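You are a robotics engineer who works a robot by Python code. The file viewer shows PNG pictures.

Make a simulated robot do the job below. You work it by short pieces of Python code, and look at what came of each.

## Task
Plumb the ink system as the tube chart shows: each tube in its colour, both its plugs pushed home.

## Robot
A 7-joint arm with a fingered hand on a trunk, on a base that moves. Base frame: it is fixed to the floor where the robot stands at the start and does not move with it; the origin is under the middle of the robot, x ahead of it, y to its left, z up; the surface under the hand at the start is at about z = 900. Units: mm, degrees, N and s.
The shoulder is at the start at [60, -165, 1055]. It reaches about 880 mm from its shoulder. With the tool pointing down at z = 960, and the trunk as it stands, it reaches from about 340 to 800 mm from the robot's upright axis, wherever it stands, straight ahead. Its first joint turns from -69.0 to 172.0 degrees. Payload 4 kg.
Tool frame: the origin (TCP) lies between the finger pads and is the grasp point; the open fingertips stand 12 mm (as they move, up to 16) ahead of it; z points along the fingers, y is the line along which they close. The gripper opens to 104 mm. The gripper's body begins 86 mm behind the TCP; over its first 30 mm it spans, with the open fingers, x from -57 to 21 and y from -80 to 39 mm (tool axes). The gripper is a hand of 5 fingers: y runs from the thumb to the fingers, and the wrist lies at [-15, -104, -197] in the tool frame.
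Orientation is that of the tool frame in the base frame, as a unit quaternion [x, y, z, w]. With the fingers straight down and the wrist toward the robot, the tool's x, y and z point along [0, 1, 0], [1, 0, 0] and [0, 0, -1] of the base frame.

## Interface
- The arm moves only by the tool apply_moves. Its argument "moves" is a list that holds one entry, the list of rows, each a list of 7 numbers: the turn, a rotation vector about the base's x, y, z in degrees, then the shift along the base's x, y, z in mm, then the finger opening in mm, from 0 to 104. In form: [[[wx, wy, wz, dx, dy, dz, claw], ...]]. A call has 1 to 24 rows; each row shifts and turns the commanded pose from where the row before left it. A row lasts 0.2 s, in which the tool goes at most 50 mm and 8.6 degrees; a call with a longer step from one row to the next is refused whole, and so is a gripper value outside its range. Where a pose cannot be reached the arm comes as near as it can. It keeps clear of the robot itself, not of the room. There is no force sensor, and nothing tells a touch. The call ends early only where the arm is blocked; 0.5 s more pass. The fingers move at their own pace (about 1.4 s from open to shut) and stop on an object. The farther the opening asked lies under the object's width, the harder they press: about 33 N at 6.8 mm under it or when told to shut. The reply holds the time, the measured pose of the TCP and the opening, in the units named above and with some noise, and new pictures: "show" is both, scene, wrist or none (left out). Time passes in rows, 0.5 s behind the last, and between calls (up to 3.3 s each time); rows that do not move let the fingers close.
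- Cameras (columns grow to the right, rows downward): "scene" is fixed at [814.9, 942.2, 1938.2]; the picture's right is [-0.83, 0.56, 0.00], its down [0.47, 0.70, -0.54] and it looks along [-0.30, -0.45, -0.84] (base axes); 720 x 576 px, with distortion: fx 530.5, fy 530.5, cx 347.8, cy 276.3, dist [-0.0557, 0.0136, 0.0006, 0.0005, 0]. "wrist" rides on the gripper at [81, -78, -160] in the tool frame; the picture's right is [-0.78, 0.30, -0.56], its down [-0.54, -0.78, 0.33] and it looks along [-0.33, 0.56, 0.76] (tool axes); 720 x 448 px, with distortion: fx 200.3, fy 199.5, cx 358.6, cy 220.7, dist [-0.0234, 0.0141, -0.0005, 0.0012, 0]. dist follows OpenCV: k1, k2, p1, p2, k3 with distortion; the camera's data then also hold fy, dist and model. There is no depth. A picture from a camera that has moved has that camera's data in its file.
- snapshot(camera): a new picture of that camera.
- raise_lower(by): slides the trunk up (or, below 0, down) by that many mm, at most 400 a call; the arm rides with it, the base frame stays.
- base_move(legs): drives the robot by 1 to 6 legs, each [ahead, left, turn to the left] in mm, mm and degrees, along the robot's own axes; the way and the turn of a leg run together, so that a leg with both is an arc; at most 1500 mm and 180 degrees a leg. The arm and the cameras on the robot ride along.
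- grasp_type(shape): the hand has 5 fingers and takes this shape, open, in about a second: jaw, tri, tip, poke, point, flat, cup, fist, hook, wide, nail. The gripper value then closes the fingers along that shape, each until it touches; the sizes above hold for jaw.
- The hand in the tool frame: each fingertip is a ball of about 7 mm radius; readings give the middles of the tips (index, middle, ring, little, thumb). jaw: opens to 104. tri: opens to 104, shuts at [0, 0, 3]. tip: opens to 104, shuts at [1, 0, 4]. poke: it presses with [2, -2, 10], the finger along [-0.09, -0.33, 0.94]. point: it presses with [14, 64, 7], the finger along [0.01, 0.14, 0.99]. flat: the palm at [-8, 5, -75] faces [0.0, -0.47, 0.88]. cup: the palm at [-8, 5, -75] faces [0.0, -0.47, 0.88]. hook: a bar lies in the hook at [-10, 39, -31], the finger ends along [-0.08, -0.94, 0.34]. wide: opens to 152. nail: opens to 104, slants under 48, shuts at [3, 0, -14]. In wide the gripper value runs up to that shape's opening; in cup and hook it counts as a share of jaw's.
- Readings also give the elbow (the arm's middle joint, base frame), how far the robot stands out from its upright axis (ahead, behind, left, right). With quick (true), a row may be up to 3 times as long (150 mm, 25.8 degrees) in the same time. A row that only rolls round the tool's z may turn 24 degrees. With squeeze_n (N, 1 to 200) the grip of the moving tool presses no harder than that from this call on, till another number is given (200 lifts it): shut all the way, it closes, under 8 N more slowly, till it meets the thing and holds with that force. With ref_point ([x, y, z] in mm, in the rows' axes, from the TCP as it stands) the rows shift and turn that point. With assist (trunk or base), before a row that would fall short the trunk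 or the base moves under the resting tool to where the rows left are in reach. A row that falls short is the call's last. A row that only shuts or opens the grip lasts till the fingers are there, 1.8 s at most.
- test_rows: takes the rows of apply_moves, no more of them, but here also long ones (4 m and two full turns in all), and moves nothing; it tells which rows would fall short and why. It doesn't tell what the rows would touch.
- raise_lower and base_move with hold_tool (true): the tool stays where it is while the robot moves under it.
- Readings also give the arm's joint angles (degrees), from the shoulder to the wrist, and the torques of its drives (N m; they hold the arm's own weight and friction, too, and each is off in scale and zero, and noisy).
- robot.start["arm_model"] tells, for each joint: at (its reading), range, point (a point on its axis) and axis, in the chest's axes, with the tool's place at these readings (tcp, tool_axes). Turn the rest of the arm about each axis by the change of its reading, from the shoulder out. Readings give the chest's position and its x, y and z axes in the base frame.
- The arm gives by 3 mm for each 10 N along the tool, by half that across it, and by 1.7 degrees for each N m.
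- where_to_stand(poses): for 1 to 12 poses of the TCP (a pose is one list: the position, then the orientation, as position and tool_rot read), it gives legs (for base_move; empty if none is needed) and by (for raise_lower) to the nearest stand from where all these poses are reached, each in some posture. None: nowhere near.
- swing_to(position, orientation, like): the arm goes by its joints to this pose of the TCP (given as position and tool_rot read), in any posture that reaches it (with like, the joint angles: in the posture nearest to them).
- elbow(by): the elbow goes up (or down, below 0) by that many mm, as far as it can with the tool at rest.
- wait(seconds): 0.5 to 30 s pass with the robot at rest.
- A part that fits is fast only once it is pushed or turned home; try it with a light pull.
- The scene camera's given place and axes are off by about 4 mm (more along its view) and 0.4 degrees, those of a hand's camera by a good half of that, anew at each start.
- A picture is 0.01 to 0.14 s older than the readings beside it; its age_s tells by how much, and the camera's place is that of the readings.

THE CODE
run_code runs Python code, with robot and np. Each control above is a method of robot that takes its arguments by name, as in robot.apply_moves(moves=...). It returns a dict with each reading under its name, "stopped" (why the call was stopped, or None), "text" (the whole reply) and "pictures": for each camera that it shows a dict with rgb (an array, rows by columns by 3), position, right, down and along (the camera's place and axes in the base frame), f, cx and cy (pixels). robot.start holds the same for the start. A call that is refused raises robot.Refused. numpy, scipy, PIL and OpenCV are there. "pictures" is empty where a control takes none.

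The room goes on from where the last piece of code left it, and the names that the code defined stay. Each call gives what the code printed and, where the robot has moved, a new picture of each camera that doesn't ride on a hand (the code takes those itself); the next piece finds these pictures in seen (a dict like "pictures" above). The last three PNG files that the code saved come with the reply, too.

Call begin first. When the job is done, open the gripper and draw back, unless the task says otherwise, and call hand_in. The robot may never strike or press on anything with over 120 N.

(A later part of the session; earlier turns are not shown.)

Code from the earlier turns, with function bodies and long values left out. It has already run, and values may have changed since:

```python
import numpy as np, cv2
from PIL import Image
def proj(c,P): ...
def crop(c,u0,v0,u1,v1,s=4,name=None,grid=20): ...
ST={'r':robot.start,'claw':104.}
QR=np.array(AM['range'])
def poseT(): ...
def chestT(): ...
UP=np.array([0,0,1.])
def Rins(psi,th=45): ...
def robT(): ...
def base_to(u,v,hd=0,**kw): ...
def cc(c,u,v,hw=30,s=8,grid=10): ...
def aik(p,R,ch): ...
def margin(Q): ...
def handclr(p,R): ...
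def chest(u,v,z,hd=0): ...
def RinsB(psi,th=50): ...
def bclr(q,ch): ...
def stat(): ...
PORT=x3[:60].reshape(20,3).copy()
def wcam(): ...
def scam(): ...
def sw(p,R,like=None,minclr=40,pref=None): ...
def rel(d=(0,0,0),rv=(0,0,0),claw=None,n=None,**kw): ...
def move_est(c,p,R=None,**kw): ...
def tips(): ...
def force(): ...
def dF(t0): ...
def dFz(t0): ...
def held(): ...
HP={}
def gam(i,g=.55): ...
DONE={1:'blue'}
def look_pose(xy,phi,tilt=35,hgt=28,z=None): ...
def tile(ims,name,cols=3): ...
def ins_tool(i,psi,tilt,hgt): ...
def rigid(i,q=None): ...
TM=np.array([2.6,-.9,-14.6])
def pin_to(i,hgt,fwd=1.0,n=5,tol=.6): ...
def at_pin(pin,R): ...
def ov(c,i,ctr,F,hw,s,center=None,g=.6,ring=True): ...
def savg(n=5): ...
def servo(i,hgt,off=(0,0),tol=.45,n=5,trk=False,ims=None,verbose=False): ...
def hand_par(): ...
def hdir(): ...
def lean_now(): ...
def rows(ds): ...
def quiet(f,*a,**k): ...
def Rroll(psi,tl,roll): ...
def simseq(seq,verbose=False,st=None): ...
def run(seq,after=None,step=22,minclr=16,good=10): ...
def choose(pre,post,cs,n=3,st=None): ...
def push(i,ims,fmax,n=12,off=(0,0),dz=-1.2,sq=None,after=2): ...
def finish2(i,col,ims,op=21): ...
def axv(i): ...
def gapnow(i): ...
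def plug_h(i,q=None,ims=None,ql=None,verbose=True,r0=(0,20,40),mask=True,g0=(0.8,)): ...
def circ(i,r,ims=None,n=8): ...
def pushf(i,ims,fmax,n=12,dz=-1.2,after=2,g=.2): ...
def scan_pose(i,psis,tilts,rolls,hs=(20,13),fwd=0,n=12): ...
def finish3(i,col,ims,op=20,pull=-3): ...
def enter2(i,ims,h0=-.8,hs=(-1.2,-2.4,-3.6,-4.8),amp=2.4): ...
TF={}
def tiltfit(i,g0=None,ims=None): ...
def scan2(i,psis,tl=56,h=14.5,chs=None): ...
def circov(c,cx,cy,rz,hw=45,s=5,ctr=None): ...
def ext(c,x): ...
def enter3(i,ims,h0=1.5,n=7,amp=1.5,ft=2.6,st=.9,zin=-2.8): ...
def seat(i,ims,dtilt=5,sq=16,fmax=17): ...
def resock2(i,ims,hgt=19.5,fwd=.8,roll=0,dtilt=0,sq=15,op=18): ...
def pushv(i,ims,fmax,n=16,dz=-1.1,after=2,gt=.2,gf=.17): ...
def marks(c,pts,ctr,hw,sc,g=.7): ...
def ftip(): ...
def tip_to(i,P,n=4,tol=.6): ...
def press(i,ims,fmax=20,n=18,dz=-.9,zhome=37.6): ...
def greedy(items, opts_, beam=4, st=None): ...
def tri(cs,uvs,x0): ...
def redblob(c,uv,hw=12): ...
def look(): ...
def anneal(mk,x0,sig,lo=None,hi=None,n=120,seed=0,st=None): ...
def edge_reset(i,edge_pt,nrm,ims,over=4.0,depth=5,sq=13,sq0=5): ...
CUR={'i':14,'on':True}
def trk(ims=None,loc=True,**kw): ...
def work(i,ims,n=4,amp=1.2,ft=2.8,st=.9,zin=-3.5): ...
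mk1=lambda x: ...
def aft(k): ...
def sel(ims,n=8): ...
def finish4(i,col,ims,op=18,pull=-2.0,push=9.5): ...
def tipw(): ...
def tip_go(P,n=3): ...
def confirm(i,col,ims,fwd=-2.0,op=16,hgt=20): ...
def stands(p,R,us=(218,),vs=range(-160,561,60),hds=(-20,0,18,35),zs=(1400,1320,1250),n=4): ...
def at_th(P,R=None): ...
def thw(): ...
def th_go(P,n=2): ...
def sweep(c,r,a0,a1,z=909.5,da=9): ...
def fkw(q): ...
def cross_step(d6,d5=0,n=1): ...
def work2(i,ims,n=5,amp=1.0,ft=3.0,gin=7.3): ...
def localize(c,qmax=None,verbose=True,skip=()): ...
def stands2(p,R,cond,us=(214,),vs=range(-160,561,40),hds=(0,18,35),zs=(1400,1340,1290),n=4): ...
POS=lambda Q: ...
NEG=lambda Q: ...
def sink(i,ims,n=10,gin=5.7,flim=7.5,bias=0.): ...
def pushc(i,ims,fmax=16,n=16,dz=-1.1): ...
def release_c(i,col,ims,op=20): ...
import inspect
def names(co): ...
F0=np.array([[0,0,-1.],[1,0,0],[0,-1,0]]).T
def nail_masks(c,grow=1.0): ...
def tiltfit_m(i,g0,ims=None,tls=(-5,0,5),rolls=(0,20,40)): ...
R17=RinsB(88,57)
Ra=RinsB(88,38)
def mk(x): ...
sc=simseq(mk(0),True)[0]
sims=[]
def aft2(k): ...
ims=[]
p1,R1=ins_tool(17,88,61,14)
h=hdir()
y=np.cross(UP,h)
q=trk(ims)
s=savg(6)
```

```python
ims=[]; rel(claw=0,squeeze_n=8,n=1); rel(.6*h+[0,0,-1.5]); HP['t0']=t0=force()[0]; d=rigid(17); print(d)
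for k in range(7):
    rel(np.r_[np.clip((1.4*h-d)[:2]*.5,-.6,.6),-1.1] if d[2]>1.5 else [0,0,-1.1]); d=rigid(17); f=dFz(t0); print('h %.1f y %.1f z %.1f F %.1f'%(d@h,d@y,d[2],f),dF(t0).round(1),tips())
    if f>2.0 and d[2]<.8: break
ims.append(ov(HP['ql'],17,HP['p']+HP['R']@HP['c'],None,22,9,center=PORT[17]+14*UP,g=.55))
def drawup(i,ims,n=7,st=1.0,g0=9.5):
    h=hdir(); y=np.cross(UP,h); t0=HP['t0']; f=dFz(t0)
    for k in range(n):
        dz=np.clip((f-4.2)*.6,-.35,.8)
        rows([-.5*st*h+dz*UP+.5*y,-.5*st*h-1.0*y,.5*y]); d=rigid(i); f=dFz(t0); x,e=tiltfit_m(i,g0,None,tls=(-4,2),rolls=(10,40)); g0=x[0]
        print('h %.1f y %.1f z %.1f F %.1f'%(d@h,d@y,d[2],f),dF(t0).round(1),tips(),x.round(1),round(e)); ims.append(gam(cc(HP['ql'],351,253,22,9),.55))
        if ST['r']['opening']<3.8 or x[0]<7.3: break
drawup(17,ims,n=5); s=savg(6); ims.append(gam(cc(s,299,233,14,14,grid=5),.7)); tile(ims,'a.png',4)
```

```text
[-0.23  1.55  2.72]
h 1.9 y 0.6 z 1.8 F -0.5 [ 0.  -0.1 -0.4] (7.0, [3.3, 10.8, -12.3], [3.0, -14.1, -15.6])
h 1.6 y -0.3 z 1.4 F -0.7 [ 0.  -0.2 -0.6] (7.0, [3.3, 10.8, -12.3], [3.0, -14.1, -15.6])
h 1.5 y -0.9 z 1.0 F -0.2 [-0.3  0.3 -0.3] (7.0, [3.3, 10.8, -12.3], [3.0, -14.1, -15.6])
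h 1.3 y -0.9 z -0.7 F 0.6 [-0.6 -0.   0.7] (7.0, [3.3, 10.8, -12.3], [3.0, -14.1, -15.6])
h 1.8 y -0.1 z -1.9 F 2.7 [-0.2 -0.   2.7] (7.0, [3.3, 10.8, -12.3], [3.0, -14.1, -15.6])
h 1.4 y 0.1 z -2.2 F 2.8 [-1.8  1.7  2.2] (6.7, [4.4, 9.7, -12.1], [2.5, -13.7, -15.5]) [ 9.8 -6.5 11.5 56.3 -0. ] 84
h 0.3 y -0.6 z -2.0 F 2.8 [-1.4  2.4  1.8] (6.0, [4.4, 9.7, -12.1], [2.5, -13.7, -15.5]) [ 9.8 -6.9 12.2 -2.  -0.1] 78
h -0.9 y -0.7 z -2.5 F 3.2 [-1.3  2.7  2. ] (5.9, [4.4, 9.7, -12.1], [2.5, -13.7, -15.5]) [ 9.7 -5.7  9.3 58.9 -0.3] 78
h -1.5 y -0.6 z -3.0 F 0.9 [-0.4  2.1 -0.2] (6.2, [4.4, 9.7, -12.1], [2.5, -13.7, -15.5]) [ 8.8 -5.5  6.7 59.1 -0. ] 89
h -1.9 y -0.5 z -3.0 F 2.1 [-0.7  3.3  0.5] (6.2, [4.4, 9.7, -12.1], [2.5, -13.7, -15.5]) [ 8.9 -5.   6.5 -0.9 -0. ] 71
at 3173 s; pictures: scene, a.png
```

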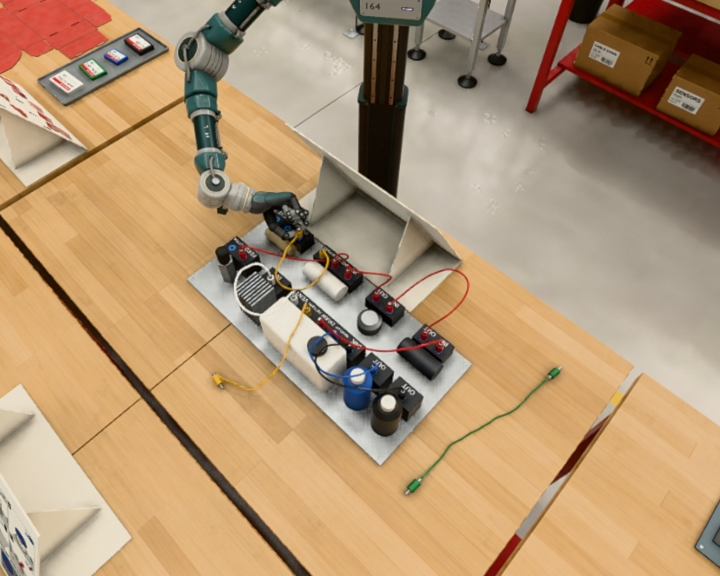

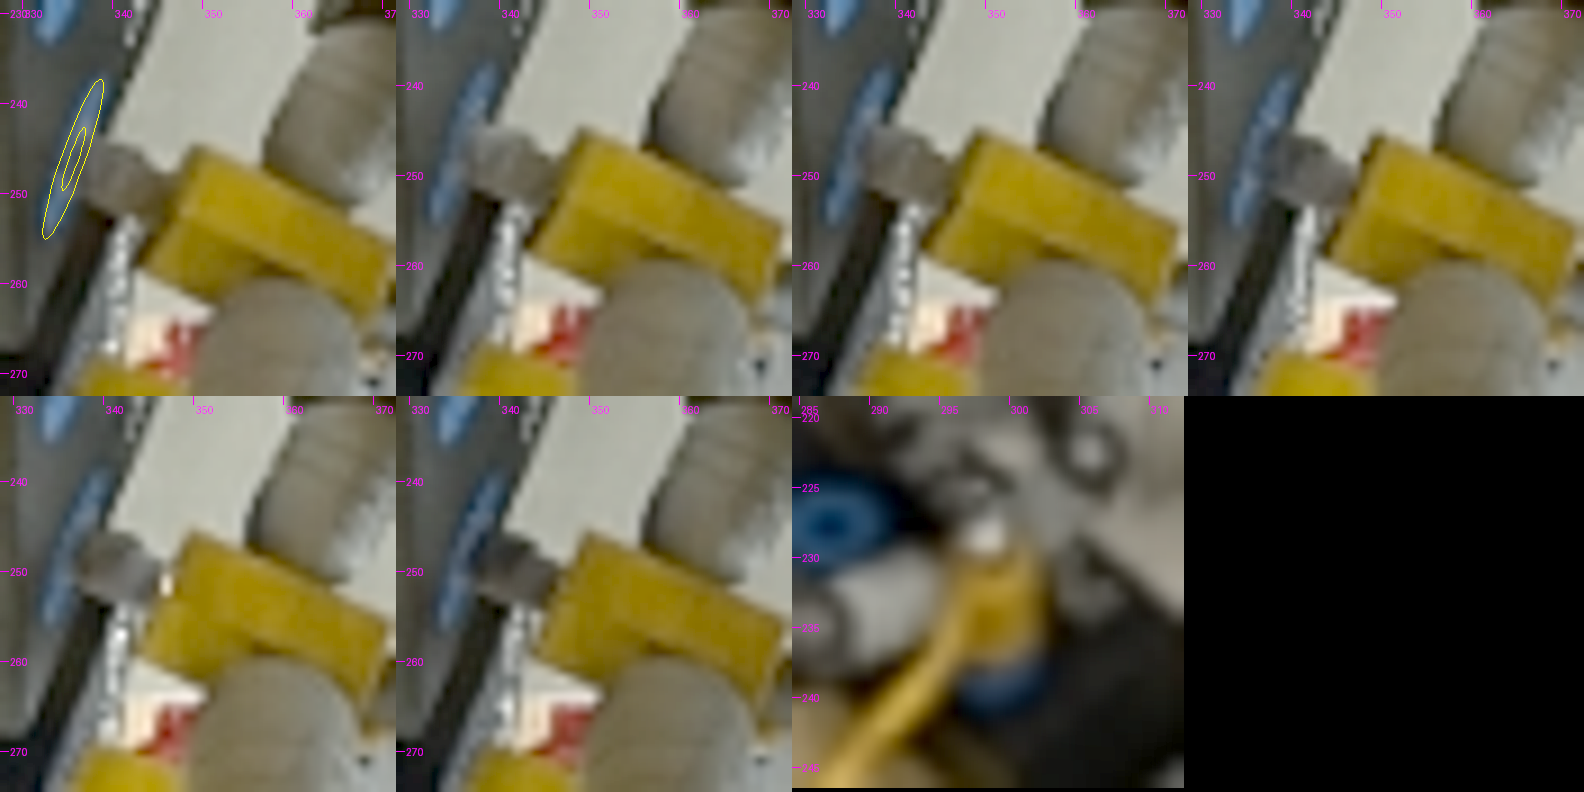

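```python
ims=[]; r=work2(17,ims,n=5,amp=.6,ft=3.5); print(r)
if TF[17][0]>6.2: sink(17,ims,n=6,flim=6.)
tile(sel(ims,8),'a.png',4)
```

```text
z -3.0 F 2.9 [-1.4  2.4  1.9] [ 9.  -2.3  5.5 -1.  -0.1] 6.2
  z -4.3 F 3.1 [-0.4  1.4  2.4] [ 7.9 -0.7  2.3 -0.7 -0.1] 6.2
True
   [-0.5  1.9  2. ] 3.0 z -4.3 [ 7.9 -0.7  2.8 -1.5 -0.1] 81 (6.2, [4.4, 9.7, -12.1], [1.2, -13.6, -13.7]) [-1.1 -5.2 22.7]
   [-1.1  1.3  4.2] 4.7 z -4.5 [ 7.9 -2.1  4.8 -0.6 -0.2] 88 (6.2, [4.4, 9.7, -12.1], [1.2, -13.6, -13.7]) [-0.8 -4.3 22.5]
   [-0.1  0.   4.1] 4.1 z -4.7 [ 7.7 -1.9  5.5 -0.2 -0.2] 96 (6.2, [4.4, 9.7, -12.1], [1.2, -13.6, -13.7]) [-0.9 -4.3 22.3]
   [0.5 1.5 2.6] 3.5 z -6.5 [ 6.2  0.1  5.  -0.9  0. ] 82 (6.2, [3.8, 10.8, -12.7], [1.2, -13.6, -13.7]) [-2.2 -4.2 20.5]
   [-0.2  0.3  4.1] 4.3 z -7.4 [ 5.5 -0.1  6.8 -0.5  0.2] 73 (6.2, [3.8, 10.8, -12.7], [1.7, -13.4, -13.4]) [-2.3 -4.2 19.6]
at 3179 s; pictures: scene, a.png
```

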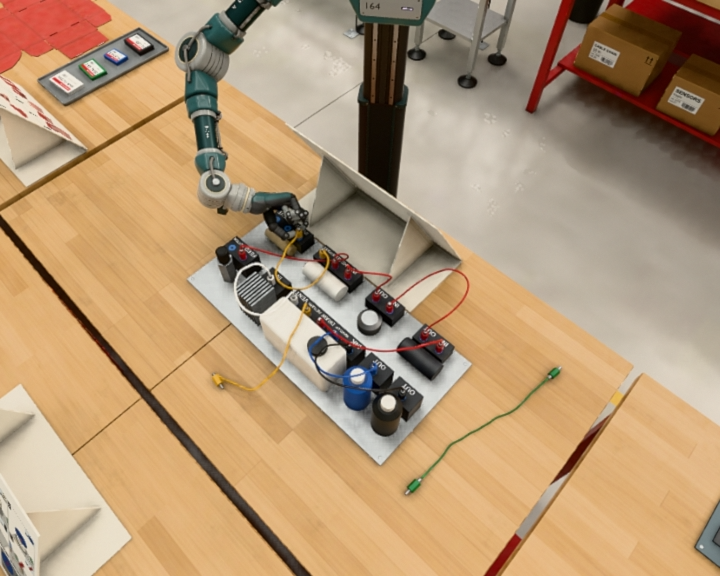

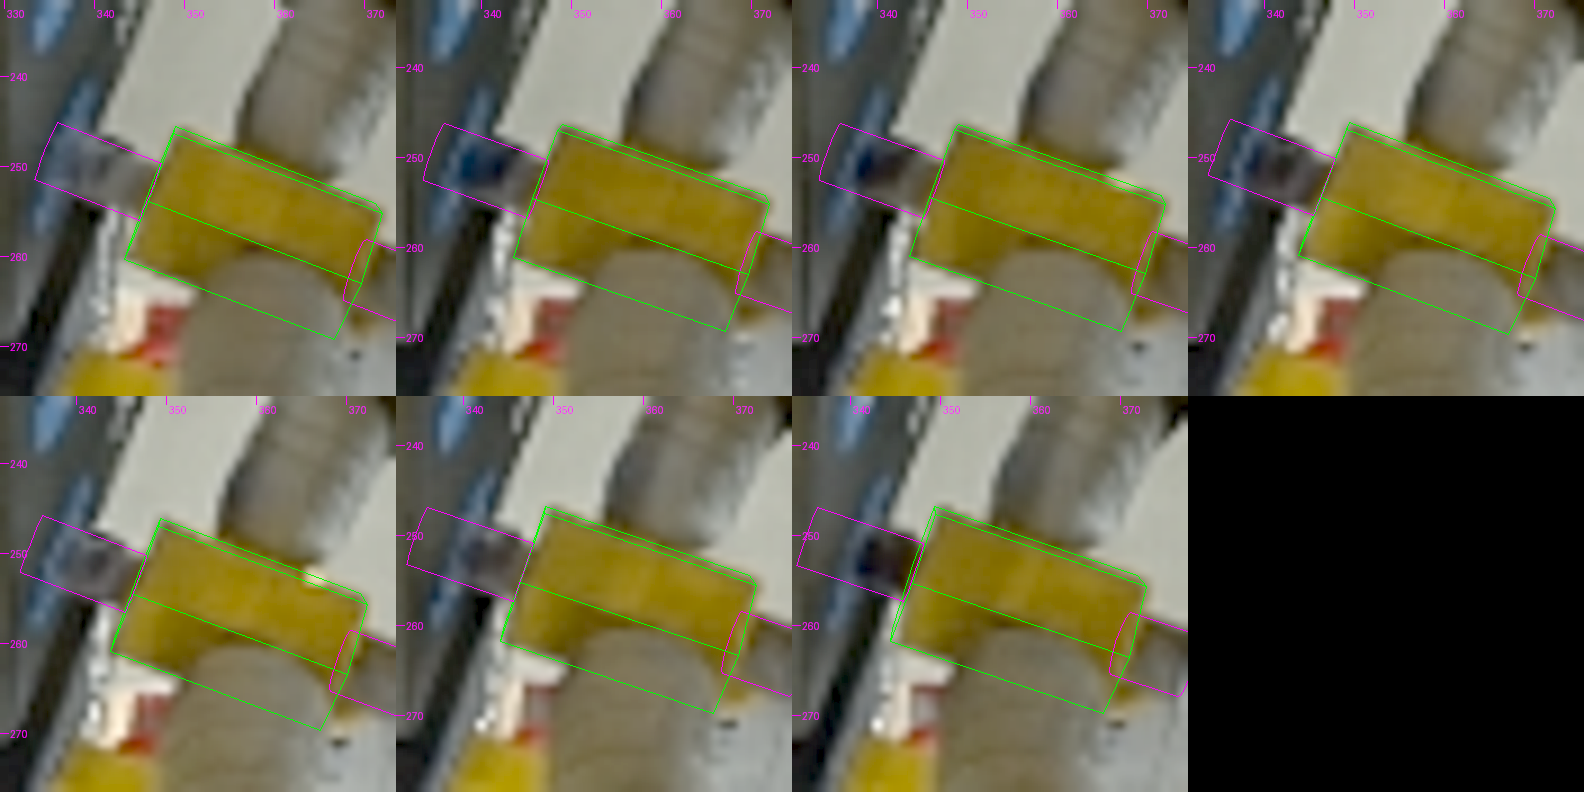

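```python
def collar(i,ims,g=5.6,op=17,fwd=0.,fmax=16.5):
    rel([0,0,1.2]); rel(claw=op,n=2); rel(); quiet(pin_to,i,g+27,fwd); print('pin',(HP['p']+HP['R']@TM-PORT[i]).round(1)); x,e=tiltfit_m(i,g,ims); print('free',x.round(1),round(e))
    if x[0]>8 or e>200: return None
    HP['t0']=t0=force()[0]; rel(claw=0,squeeze_n=10); rel(n=2); print(tips(),dF(t0).round(1)); rigid(i); x,e=tiltfit_m(i,x[0],ims); print('held',x.round(1),round(e))
    for k in range(3):
        if abs(x[1])<2: break
        rel(-np.clip(x[1]*.25,-1.2,1.2)*HP['pe']); rigid(i); x,e=tiltfit(i,ims=ims); print(dF(t0).round(1),x.round(1),round(e))
    return pushc(i,ims,fmax=fmax)
ims=[]; g=collar(17,ims); tile(sel(ims,8),'a.png',4)
```

```text
pin [ 0.4  0.4 32.7]
free [ 5.7  0.1  1.4  3.2 -0.2] 66
(5.8, [3.8, 9.4, -14.5], [1.0, -13.0, -16.1]) [-1.1  0.3  3.8]
held [ 5.3 -1.8  0.9  6.  -0.1] 56
  F 4.9 gap 5.4 tilt -1.6 0.1 [-1.8  0.8  4.9] pin [-0.3  0.9 33.5] op 5.7 ix 3.8 th 1.0
  F 7.2 gap 5.1 tilt -1.7 0.1 [-1.6  0.7  7.1] pin [-0.1  0.8 33. ] op 5.7 ix 3.8 th 1.0
  F 6.8 gap 4.9 tilt -0.1 1.0 [-0.6  0.9  6.4] pin [-0.9  1.1 32.6] op 5.7 ix 3.8 th 1.6
  F 8.2 gap 4.5 tilt -0.3 0.3 [-1.6  0.9  8. ] pin [-0.5  0.4 32. ] op 5.7 ix 3.8 th 1.8
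  F 9.6 gap 4.4 tilt -1.0 0.9 [-1.5  0.1  9.9] pin [-0.4  0.8 31.7] op 5.7 ix 3.8 th 1.0
  F 9.4 gap 4.2 tilt 0.0 2.6 [-0.7  0.6  9.2] pin [-1.2  1.4 31.5] op 5.7 ix 3.8 th 1.0
  F 11.5 gap 3.6 tilt 0.7 3.8 [-1.1  0.2 11.6] pin [-1.7  1.9 30.6] op 5.7 ix 3.8 th 1.0
  F 8.7 gap 1.1 tilt 2.1 3.7 [-0.5  0.3  8.6] pin [-1.8  1.  28.1] op 5.7 ix 3.8 th 1.0
  F 8.4 gap 0.0 tilt 1.2 4.3 [-0.9 -0.   8.5] pin [-1.5  1.6 27.1] op 5.7 ix 3.8 th 1.0
  F 11.2 gap -0.1 tilt 0.9 5.4 [-1.2 -0.2 11.6] pin [-1.5  1.7 27. ] op 5.8 ix 3.8 th 1.0
  F 13.3 gap -0.1 tilt 0.6 5.8 [-1.3 -0.3 13.7] pin [-1.4  1.8 26.7] op 5.7 ix 3.8 th 1.0
at 3190 s; pictures: scene, a.png
```

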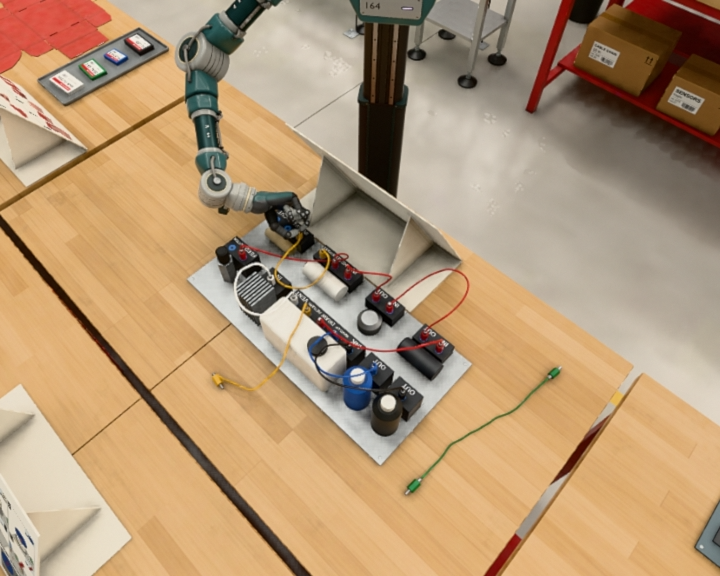

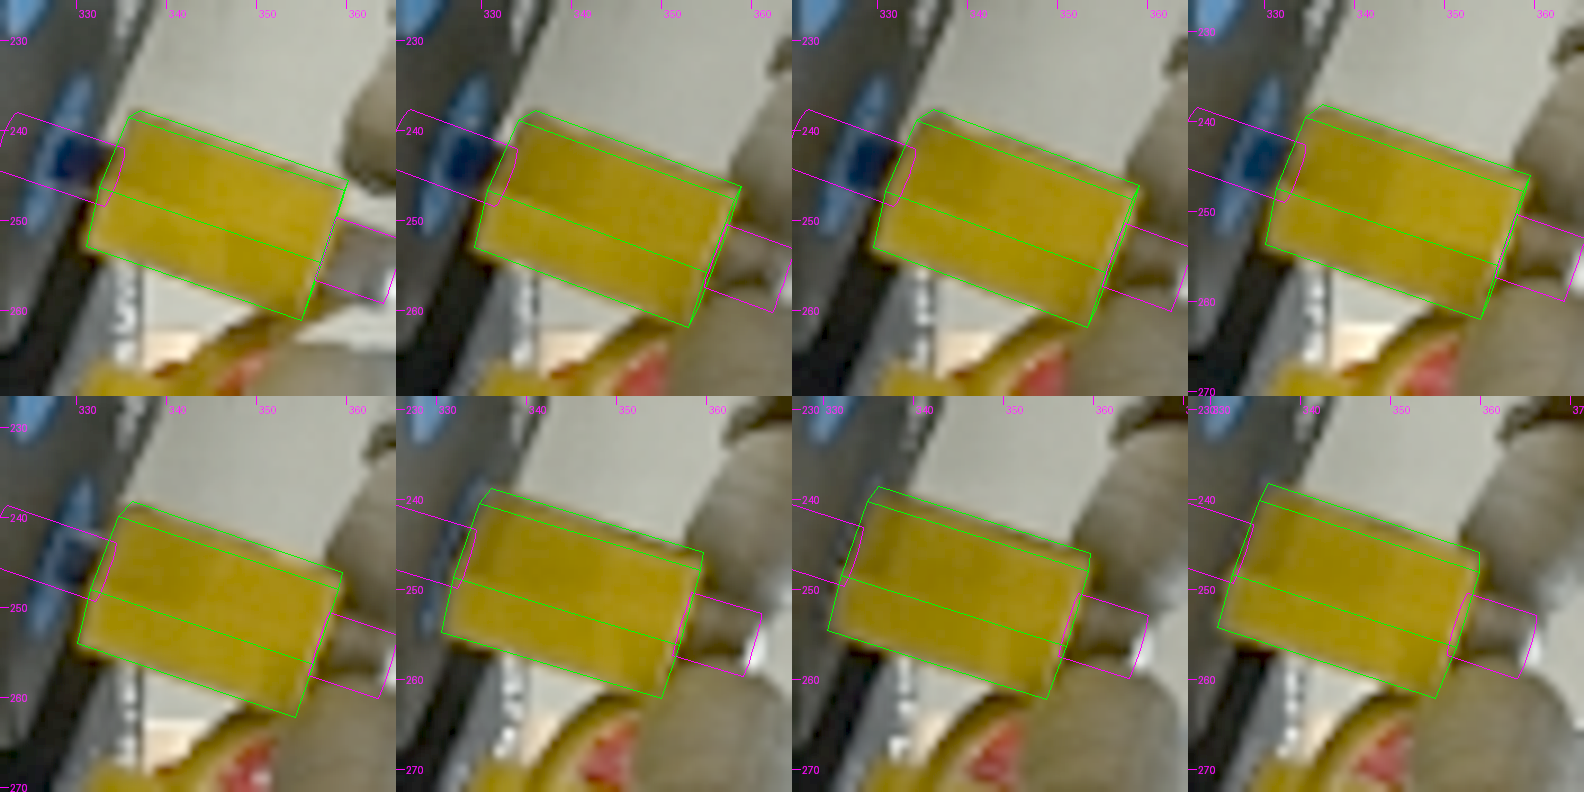

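```python
ims=[]; print(release_c(17,'yellow',ims,op=17)); h=hdir(); rel(-h*14+[4,0,3]); rel([14,-10,35]); ims.append(gam(cc(wcam(),330,250,60,4),.6))
seq=[at_pin([590,40,1090],RinsB(86,50)),at_pin([620,-20,1140],RinsB(84,40))]
print(simseq(seq,True)[0]); run(seq,step=20,minclr=14,good=8); tile(ims,'a.png')
s=savg(4); crop(s,180,190,400,410,5,name='b.png'); print(DONE)
```

```text
gap 52 [0.1, 5.8, -0.2, 0.1]
0.0862763728735445
   [ 590.   40. 1090.] q[ 43.  63. -54.  79. -48.  80.  20.] clr 72 fing 70 marg 35 j6 73 err 0.0 score 23.4
   [ 620.  -20. 1140.] q[ 50.  69. -54.  77. -51.  90.  30.] clr 108 fing 118 marg 25 j6 83 err 0.0 score 23.3
23.811893385050688
t 3199.8 tcp [ 618.39   -9.86 1131.2 ] q [ 48.  71. -53.  82. -50.  88.  31.] elb [ 454. -332. 1323.] open 18.3 clr [129. 161.] chest [  54.  -36. 1401.]
{1: 'blue', 3: 'blue', 0: 'black', 2: 'black', 10: 'red', 4: 'red', 11: 'red', 12: 'red', 13: 'red', 14: 'red', 5: 'yellow', 6: 'white', 7: 'white', 8: 'red', 15: 'red', 16: 'yellow', 17: 'yellow'}
at 3200 s; pictures: scene, a.png, b.png
```

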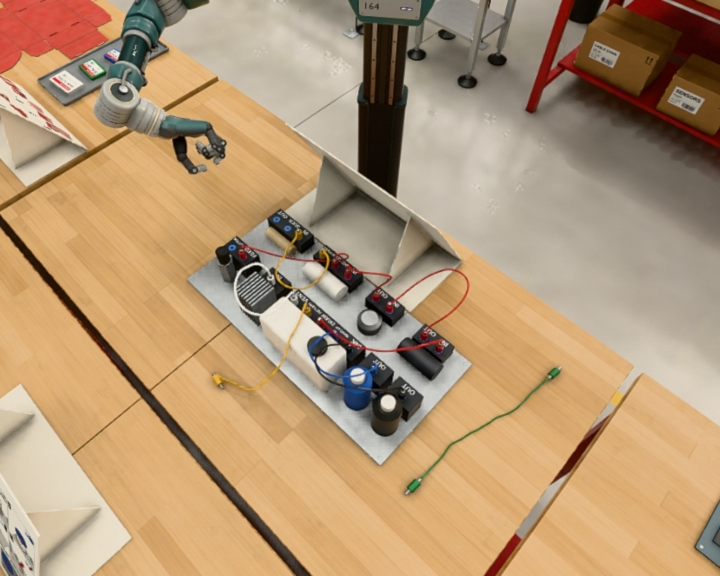

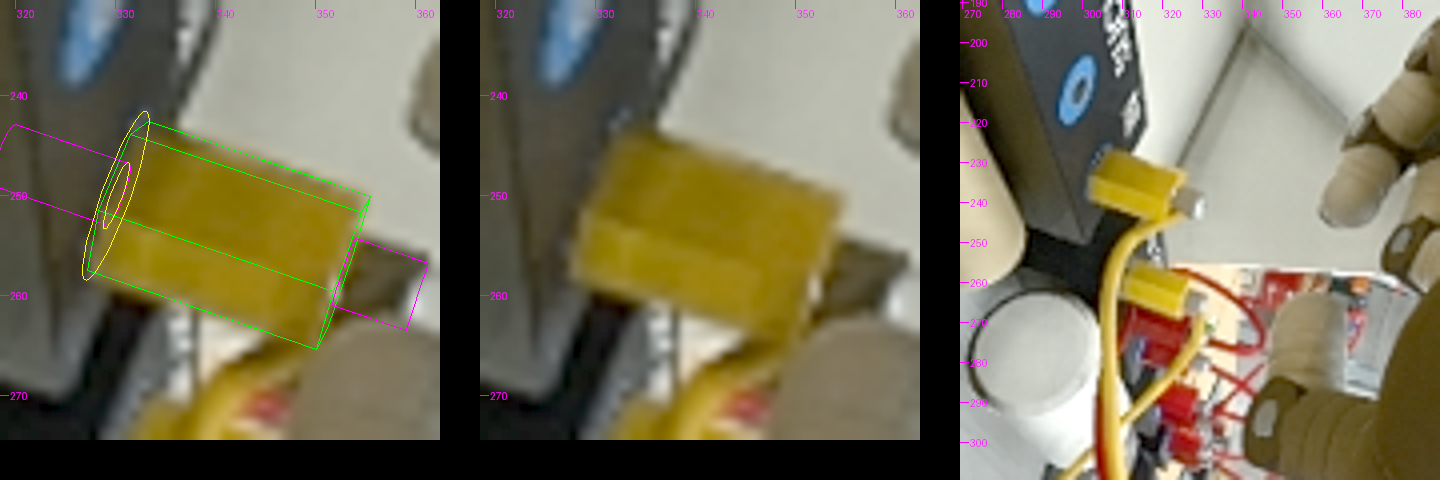

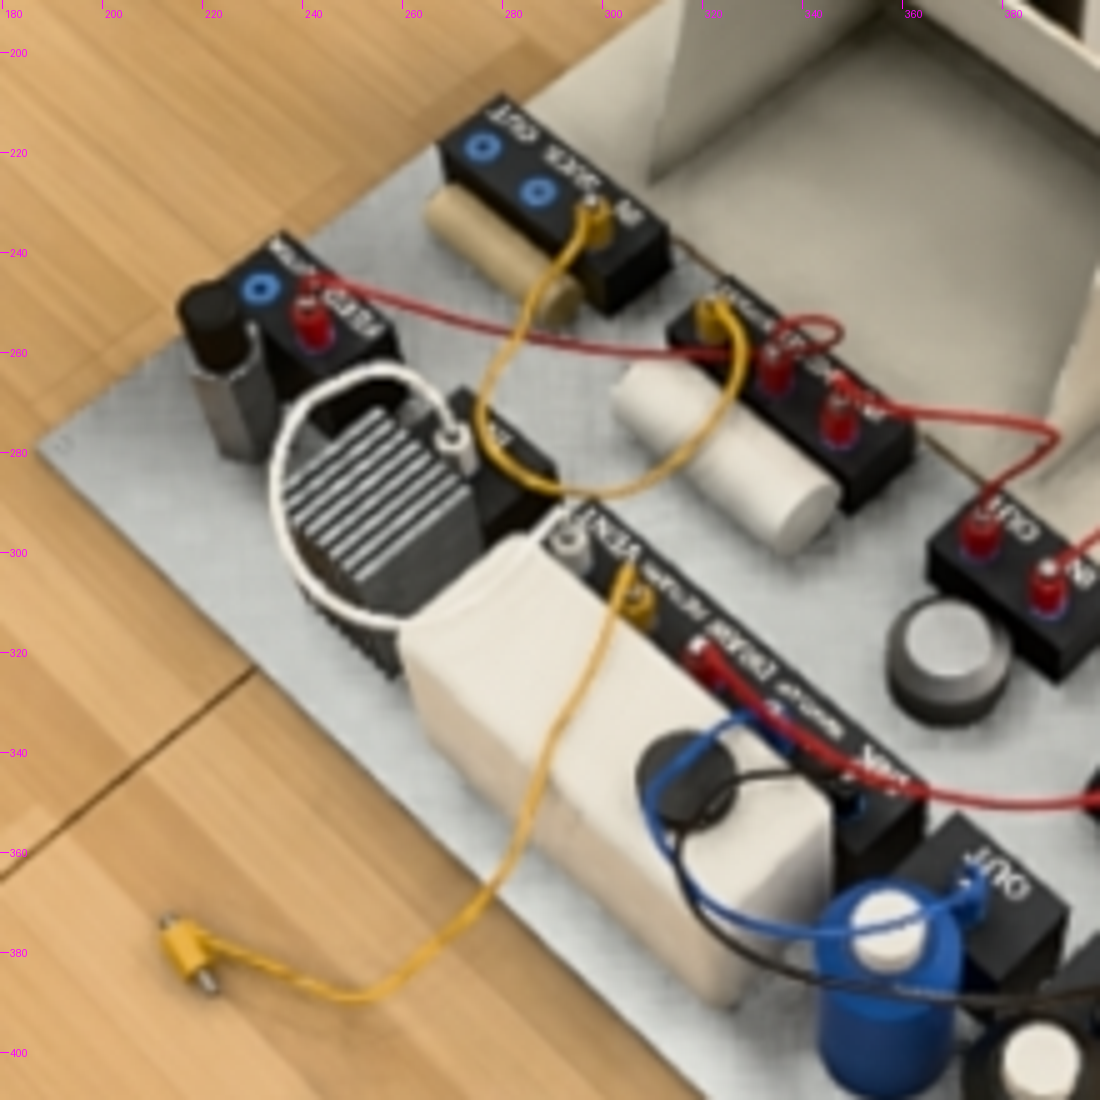

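```python
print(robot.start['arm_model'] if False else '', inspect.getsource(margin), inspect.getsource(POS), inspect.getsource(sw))
def both_(name,p,R,**kw):
    print(name)
    for nm,cnd in (('POS',POS),('NEG',NEG)):
        print('  ',nm); stands2(p,R,cnd,n=2,**kw)
for ps in (-80,-50,-25): both_('p10 %d'%ps,*at_pin(PORT[10]+27*UP,RinsB(ps,52)),us=(0,100,210),vs=(400,480,555),hds=(-20,10,35),zs=(1400,1320))
both_('green near',*look_pose((388,760),175,33),us=(-100,0,100,210),vs=(400,480,555),hds=(-20,10,35),zs=(1400,1320))
both_('green far',*look_pose((763,690),-5,33),us=(100,210),vs=(400,480,555),hds=(-20,10,35),zs=(1400,1320))
both_('y2',*look_pose((884,263),80,33),us=(210,),vs=range(100,561,80),hds=(-20,10,35),zs=(1400,1320))
for ph in (20,0,-20,-45,-70): both_('y2 lay %d'%ph,*look_pose((850,200),ph,33),us=(210,),vs=range(20,561,80),hds=(-20,10,35),zs=(1400,1320))
scan_pose(9,(0,15,30,45,60,75,90),(55,60),(0,),n=14)
```

```text
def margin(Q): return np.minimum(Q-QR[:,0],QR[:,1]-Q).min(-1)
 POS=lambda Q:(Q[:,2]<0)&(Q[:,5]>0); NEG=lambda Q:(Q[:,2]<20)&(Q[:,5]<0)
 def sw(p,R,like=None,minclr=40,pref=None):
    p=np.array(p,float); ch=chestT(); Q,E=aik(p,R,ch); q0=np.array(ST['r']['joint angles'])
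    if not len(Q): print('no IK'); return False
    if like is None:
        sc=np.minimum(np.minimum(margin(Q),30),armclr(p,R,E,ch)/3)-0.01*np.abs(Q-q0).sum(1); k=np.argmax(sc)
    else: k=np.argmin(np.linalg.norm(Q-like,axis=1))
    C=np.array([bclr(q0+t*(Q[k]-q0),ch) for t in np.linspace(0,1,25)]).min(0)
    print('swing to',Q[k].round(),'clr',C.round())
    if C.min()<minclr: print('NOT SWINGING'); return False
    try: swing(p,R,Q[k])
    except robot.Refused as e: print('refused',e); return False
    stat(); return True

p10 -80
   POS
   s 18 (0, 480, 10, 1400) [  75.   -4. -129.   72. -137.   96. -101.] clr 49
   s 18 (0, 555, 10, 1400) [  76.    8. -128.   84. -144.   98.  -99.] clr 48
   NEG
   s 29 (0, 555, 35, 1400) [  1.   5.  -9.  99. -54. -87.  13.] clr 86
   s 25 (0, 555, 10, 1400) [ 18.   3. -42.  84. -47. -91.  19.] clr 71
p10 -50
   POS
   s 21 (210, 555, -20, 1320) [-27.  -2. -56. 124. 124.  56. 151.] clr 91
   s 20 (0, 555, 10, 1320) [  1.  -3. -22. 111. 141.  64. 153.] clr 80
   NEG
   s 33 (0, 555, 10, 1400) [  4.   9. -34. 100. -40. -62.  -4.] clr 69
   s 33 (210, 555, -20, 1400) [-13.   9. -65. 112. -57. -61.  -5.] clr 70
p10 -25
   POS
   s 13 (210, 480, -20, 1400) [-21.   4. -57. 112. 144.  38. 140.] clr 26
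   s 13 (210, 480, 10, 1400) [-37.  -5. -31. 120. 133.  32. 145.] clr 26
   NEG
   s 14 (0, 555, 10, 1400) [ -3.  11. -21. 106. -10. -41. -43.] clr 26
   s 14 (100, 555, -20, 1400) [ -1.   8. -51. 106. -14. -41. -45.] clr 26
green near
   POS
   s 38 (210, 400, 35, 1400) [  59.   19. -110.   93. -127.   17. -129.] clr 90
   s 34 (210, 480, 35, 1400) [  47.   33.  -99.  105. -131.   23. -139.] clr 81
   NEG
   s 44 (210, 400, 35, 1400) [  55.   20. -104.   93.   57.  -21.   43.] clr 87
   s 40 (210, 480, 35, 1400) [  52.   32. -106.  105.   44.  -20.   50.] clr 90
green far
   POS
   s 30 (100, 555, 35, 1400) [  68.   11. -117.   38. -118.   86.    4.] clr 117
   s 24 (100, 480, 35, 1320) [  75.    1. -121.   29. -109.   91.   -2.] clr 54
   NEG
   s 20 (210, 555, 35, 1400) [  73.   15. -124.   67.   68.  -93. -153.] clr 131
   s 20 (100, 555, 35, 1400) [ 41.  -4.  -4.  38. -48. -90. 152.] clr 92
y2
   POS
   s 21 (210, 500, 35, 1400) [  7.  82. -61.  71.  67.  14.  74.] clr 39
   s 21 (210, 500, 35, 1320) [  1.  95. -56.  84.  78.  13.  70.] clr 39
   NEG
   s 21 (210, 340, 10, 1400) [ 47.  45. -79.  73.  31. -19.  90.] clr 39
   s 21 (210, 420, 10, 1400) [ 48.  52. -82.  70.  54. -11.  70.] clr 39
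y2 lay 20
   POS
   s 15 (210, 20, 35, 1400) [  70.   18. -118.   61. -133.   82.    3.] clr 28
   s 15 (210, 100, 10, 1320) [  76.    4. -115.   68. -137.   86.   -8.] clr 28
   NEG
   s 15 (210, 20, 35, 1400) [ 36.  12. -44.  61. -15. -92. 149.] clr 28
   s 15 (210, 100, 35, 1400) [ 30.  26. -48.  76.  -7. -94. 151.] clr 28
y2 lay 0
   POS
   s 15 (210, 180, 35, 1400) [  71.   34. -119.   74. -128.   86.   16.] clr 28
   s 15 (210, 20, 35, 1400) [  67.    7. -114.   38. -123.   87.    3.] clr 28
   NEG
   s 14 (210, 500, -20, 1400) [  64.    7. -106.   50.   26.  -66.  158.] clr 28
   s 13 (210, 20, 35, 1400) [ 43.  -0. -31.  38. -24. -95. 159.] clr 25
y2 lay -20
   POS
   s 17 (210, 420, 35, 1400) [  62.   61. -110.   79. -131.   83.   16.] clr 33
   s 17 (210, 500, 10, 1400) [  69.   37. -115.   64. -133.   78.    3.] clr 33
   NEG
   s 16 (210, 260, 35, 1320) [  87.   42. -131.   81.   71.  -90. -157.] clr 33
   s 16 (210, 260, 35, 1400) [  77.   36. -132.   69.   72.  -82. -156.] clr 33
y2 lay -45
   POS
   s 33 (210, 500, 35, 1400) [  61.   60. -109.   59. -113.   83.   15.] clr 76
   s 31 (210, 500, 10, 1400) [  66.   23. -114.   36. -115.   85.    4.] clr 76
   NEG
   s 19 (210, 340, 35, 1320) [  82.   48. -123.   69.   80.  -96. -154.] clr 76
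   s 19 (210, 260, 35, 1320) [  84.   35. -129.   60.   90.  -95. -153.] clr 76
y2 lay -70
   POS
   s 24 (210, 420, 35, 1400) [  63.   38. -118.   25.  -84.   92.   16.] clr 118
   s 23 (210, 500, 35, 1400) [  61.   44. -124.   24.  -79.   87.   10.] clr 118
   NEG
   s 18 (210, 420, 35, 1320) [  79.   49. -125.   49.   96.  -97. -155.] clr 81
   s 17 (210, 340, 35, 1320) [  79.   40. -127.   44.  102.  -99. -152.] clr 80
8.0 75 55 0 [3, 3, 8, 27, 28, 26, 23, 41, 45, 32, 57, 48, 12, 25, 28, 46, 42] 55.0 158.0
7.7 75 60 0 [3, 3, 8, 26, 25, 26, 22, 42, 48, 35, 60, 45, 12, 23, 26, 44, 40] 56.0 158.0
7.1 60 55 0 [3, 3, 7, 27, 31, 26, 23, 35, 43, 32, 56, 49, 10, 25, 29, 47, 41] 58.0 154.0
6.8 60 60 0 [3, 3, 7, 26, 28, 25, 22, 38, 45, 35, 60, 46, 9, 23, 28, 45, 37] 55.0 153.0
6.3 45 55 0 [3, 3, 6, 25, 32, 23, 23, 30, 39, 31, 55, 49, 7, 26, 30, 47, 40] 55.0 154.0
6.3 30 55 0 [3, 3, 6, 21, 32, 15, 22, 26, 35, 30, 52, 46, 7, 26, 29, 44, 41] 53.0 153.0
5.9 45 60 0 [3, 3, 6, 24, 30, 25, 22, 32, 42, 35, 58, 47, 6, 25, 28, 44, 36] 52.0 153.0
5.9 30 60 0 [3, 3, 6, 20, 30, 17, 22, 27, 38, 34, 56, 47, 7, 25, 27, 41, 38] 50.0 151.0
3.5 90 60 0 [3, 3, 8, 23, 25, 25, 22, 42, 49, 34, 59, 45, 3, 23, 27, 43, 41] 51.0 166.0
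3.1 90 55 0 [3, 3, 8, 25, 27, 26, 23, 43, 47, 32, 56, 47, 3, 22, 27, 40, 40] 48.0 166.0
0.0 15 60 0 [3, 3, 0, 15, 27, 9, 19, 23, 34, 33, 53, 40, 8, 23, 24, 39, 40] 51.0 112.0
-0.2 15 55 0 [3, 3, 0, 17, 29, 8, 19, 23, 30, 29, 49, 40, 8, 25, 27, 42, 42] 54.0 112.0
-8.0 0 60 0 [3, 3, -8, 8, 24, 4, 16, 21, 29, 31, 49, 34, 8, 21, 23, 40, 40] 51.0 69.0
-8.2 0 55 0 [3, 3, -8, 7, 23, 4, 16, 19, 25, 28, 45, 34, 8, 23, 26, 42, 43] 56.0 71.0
at 3200 s; pictures: none, as the robot has not moved
```

```python
print(QR)
print(np.round(ST['r']['joint angles']), poseT()[0], robT())
for ps in (-100,-90,-80,-70):
    print(ps); stands2(*at_pin(PORT[10]+27*UP,RinsB(ps,50)),lambda Q:POS(Q)&(Q[:,4]<0),us=(-50,0,100,210),vs=(400,480,555),hds=(-20,0,15,35),zs=(1400,1340),n=3)
```

```text
[[ -66.  170.]
 [ -23.  147.]
 [-147.  147.]
 [   2.  144.]
 [-164.  164.]
 [-115.  115.]
 [-172.  172.]]
[ 48.  71. -53.  82. -50.  88.  31.] [ 618.39   -9.86 1131.2 ] (np.float64(42.19389780345525), np.float64(-32.74011283046494), 34.900000000000006)
-100
   s 19 (-50, 555, 15, 1400) [  74.    8. -124.   65. -130.   97.  -99.] clr 73
   s 19 (-50, 480, 15, 1400) [  72.   -5. -125.   47. -125.   96. -104.] clr 76
   s 18 (-50, 400, 35, 1400) [  73.    8. -125.   49. -117.   98.  -99.] clr 67
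-90
   s 22 (-50, 480, 15, 1400) [  73.   -1. -124.   58. -133.   94. -104.] clr 64
   s 21 (-50, 555, 15, 1400) [  74.   12. -123.   73. -139.   95. -102.] clr 62
   s 20 (-50, 555, 0, 1340) [  80.   -4. -123.   70. -135.   95. -109.] clr 60
-80
   s 23 (-50, 480, 15, 1400) [  74.    4. -123.   68. -142.   92. -106.] clr 54
   s 22 (-50, 555, 0, 1340) [  83.   -1. -126.   78. -140.   90. -109.] clr 60
   s 21 (-50, 400, 35, 1400) [  75.   16. -123.   68. -134.   94. -101.] clr 48
-70
   s 21 (-50, 480, 15, 1340) [  84.    9. -127.   84. -142.   91. -107.] clr 42
   s 20 (-50, 400, 15, 1340) [  80.   -3. -122.   69. -140.   91. -113.] clr 40
   s 20 (-50, 400, 35, 1400) [  74.   20. -122.   76. -143.   93. -103.] clr 40
at 3200 s; pictures: none, as the robot has not moved
```

```python
def ride_pose(pR,b0,b1):
    c0,c1=chest(*b0),chest(*b1); M=c1[1]@c0[1].T; return c1[0]+M@(pR[0]-c0[0]),M@pR[1]
def sim_ride(q,pR,b0,b1):
    u0,v0,z0,h0=b0; u,v,z,hd=b1; clr=fc=1e9
    path=[(u0,v0,z0,h0+t*(hd-h0)) for t in np.linspace(0,1,int(abs(hd-h0)/5)+2)]+[(u0+t*(u-u0),v0+t*(v-v0),z0,hd) for t in np.linspace(0,1,25)]
    for c in path: a,b=bclr(q,chest(*c)); clr=min(clr,a); fc=min(fc,b)
    return clr,fc,ride_pose(pR,b0,(u,v,z0,hd))
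def cur_st():
    u,v,hd=robT(); return (np.array(ST['r']['joint angles']),poseT(),(u,v,chestT()[0][2],hd))
seqA=[at_pin([680,-60,1230],Rins(-85,20)),at_pin([720,-60,1290],Rins(-10,25))]
sc,st=simseq(seqA,True)
b1=(0,520,st[2][2],20); clr,fc,pR=sim_ride(st[0],st[1],st[2],b1); print(clr,fc,pR[0]); st1=(st[0],pR,b1)
R10=RinsB(-90,50)
def mk(x): return [at_pin([x[0],x[1],x[2]],Rins(x[3],x[4])),at_pin([x[5],x[6],1120],RinsB(x[7],x[8])),('b',x[9],x[10],x[11],1400),at_pin([528,590,1030],R10),at_pin(PORT[10]+[0,3,28],R10)]
x=anneal(mk,[680,620,1220,45,20,560,650,-95,25,-40,520,15],[30,30,30,15,10,30,30,10,10,30,30,8],lo=[560,500,1150,0,0,500,600,-140,0,-150,400,-20],hi=[800,750,1300,90,45,640,720,-60,55,100,556,35],st=st1,n=150)
simseq(mk(x),True,st=st1)[0]
```

```text
[ 680.  -60. 1230.] q[ 111.   35. -146.   50.  -44.  112.   36.] clr 136 fing 169 marg 1 j6 95 err 0.1 score 2.2
   [ 720.  -60. 1290.] q[ 130.   42. -146.   88.  -90.   98.   -8.] clr 219 fing 247 marg 1 j6 98 err 0.0 score 2.3
191.76653231689778 270.44743175730775 [ 651.96  317.21 1276.1 ]
score 4.5 [744.0, 628.0, 1296.0, 25.0, 3.0, 555.0, 697.0, -108.0, 24.0, 18.0, 491.0, 22.0] 149
   [ 744.  628. 1296.] q[ 103.   -2. -131.   21.  -84.   95.  -77.] clr 200 fing 260 marg 3 j6 95 err 0.1 score 4.3
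   [ 555.  697. 1120.] q[ 104.   -2. -133.   74.  -92.   85.  -77.] clr 243 fing 174 marg 14 j6 85 err 0.1 score 17.6
   ('b', np.float64(17.81539700354648), np.float64(491.4368422199298), np.float64(22.426275039852506), 1400) q[ 104.   -3. -133.   73.  -91.   87.  -75.] clr 242 fing 0 marg 13 j6 85 err 0.0 score 16.6
   [ 528.  590. 1030.] q[  95.   -3. -144.   84. -104.   91.  -84.] clr 142 fing 63 marg 3 j6 87 err 0.0 score 4.8
   [530. 559. 969.] q[  85.    1. -144.   80. -112.   91.  -82.] clr 74 fing -0 marg 3 j6 91 err 0.0 score 4.8
at 3200 s; pictures: none, as the robot has not moved
```

```python
ch=chestT(); cnd=lambda Q:POS(Q)&(Q[:,4]<0)
for pin,R in [([680,-40,1300],Rins(30,10)),([650,-40,1280],RinsB(-110,30)),([600,0,1280],RinsB(-90,45)),([620,-20,1250],RinsB(-120,20)),([650,-50,1230],Rins(20,10))]:
    p,R=at_pin(pin,R); Q,E=aik(p,R,ch); k=cnd(Q); Q,E=Q[k],E[k]
    if len(Q): j=margin(Q).argmax(); print(pin,Q[j].round(),margin(Q)[j].round(),E[j].round(),np.round(bclr(Q[j],ch)),sim_ride(Q[j],(p,R),cur_st()[2],(-40,500,1400,15))[:2])
    else: print(pin,'none')
```

```text
[680, -40, 1300] [ 131.   57. -130.  106. -103.  102.  -43.] 13.0 [ 484. -275. 1518.] [255. 296.] (np.float64(164.05978455037274), np.float64(299.01846231053037))
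[650, -40, 1280] [ 131.   47. -138.  104. -101.  102.  -91.] 9.0 [ 491. -224. 1547.] [209. 283.] (np.float64(122.83962777814688), np.float64(285.98463146111277))
[600, 0, 1280] [ 128.   38. -135.  114. -105.  106.  -99.] 9.0 [ 495. -172. 1559.] [160. 276.] (np.float64(110.10500610612517), np.float64(280.2933383574637))
[620, -20, 1250] [ 127.   49. -134.  109.  -98.  101.  -72.] 13.0 [ 498. -225. 1532.] [167. 254.] (np.float64(89.08924430578362), np.float64(258.2997103683097))
[650, -50, 1230] [ 122.   58. -129.  111. -104.  103.  -26.] 12.0 [ 497. -270. 1490.] [203. 237.] (np.float64(86.64066288831602), np.float64(241.26196327746112))
at 3200 s; pictures: none, as the robot has not moved
```

```python
seqA=[at_pin([620,-30,1290],RinsB(80,30))]
sc,st=simseq(seqA,True); b1=(-30,510,st[2][2],22); clr,fc,pR=sim_ride(st[0],st[1],st[2],b1); print(clr,fc,pR[0])
if sc>10 and clr>60:
    rel(claw=24,n=1); run(seqA,step=30); print(base_to(-30,510,22)); stat()
ch=chestT()
for pin,R in [([540,680,1150],RinsB(-90,40)),([560,700,1200],RinsB(-95,30)),([530,640,1080],RinsB(-90,50)),(PORT[10]+[0,0,27],R10)]:
    p,R=at_pin(pin,R); Q,E=aik(p,R,ch); k=cnd(Q); Q,E=Q[k],E[k]; q0=np.array(ST['r']['joint angles'])
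    if len(Q): j=margin(Q).argmax(); print(pin,Q[j].round(),margin(Q)[j].round(),E[j].round(),np.round(bclr(Q[j],ch)),np.array([bclr(q0+t*(Q[j]-q0),ch) for t in np.linspace(0,1,25)]).min(0).round())
```

```text
[ 620.  -30. 1290.] q[ 68.  69. -50.  81. -53. 105.  57.] clr 132 fing 185 marg 10 j6 92 err 0.0 score 13.0
133.16525641483472 285.3818986672665 [ 536.99  391.91 1278.34]
t 3202.6 tcp [ 622.31  -21.46 1277.7 ] q [ 67.  71. -50.  84. -52. 104.  57.] elb [ 471. -321. 1365.] open 23.9 clr [192. 293.] chest [  54.  -36. 1401.]
(np.float64(-29.339513960292887), np.float64(499.61866750610284), 22.7)
t 3206.4 tcp [ 536.92  392.43 1277.2 ] q [ 67.  71. -50.  84. -52. 104.  57.] elb [ 325.  131. 1366.] open 23.9 clr [132. 303.] chest [ -23.  502. 1403.]
[540, 680, 1150] [ 103.    1. -129.   76. -104.   94.  -97.] 18.0 [ 399.  512. 1465.] [237. 202.] [ 71. 161.]
[560, 700, 1200] [ 107.    4. -124.   73. -101.   92.  -96.] 23.0 [ 399.  497. 1490.] [264. 234.] [ 86. 196.]
[530, 640, 1080] [  91.    2. -129.   74. -114.  101.  -98.] 14.0 [ 407.  509. 1397.] [175. 131.] [50. 93.]
[529.59 555.66 967.69] [  78.   11. -130.   75. -128.   96.  -93.] 17.0 [ 415.  452. 1318.] [67. -1.] [42. -5.]
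at 3206 s; pictures: scene
```

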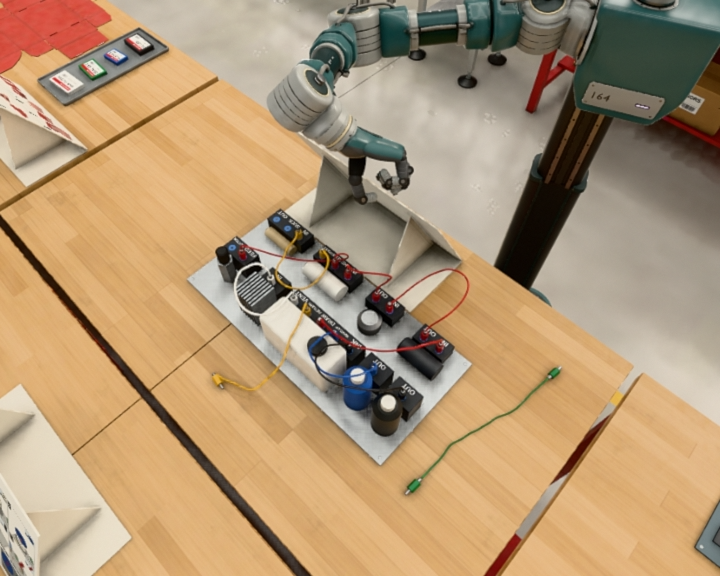

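```python
p_,R_=poseT(); seq=[at_pin([600,640,1290],R_)]
if simseq(seq,True)[0]>8:
    run(seq,step=30,good=5)
    ok=sw(*at_pin([560,710,1220],RinsB(-95,30)),like=np.array([107,4,-124,73,-101,92,-96.]),minclr=70)
    seq=[at_pin([535,660,1090],RinsB(-90,45)),at_pin([529,610,1010],R10),at_pin(PORT[10]+[0,25,33],R10)]
    print(simseq(seq,True)[0])
```

```text
[ 600.  640. 1290.] q[ 81.  31. -58.  55. -67.  97.  64.] clr 127 fing 272 marg 12 j6 97 err 0.0 score 15.2
t 3208.6 tcp [ 603.35  648.25 1276.  ] q [ 80.  32. -57.  59. -67.  96.  66.] elb [ 428.  334. 1367.] open 23.9 clr [132. 273.] chest [ -21.  502. 1401.]
swing to [ 108.    3. -123.   72. -100.   94.  -98.] clr [132. 254.]
t 3212.5 tcp [ 560.36  699.89 1208.8 ] q [ 108.    3. -122.   72. -101.   94.  -98.] elb [ 395.  502. 1498.] open 23.9 clr [270. 255.] chest [ -23.  502. 1402.]
   [ 535.  660. 1090.] q[  95.   -1. -133.   72. -107.   93.  -97.] clr 202 fing 150 marg 14 j6 93 err 0.0 score 18.2
   [ 529.  610. 1010.] q[  87.   -1. -139.   70. -112.   91.  -94.] clr 136 fing 57 marg 8 j6 91 err 0.0 score 10.6
   [530. 581. 974.] q[  83.    1. -142.   70. -114.   88.  -91.] clr 92 fing 15 marg 5 j6 88 err 0.0 score 7.5
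7.755518387919747
at 3212 s; pictures: scene
```

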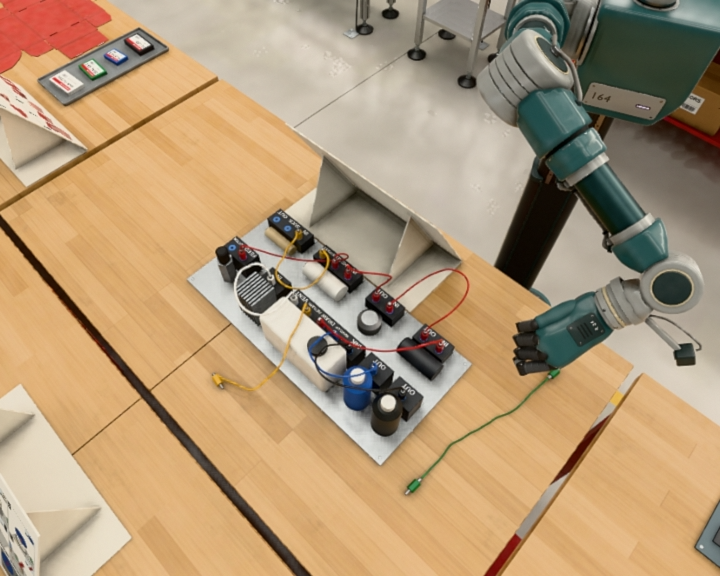

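```python
CUR.update(i=10,col='red',tube=False)
run(seq,step=20,good=14); rel()
qs=[wcam() for k in range(5)]; q=dict(qs[0]); q['rgb']=np.mean([k['rgb'] for k in qs],0).round().astype(np.uint8)
Image.fromarray(q['rgb']).resize((1440,896),Image.BICUBIC).save('c.png')
tile([ov(q,10,PORT[10]+11*UP,F0,24,14,g=.6),gam(cc(q,*proj(q,PORT[10]+11*UP),24,14),.6)],'a.png')
```

```text
t 3217.4 tcp [531.11 569.02 965.2 ] q [  76.    9. -126.   72. -129.   99.  -95.] elb [ 410.  467. 1307.] open 23.9 clr [74. 15.] chest [ -23.  503. 1400.]
at 3218 s; pictures: scene, c.png, a.png
```

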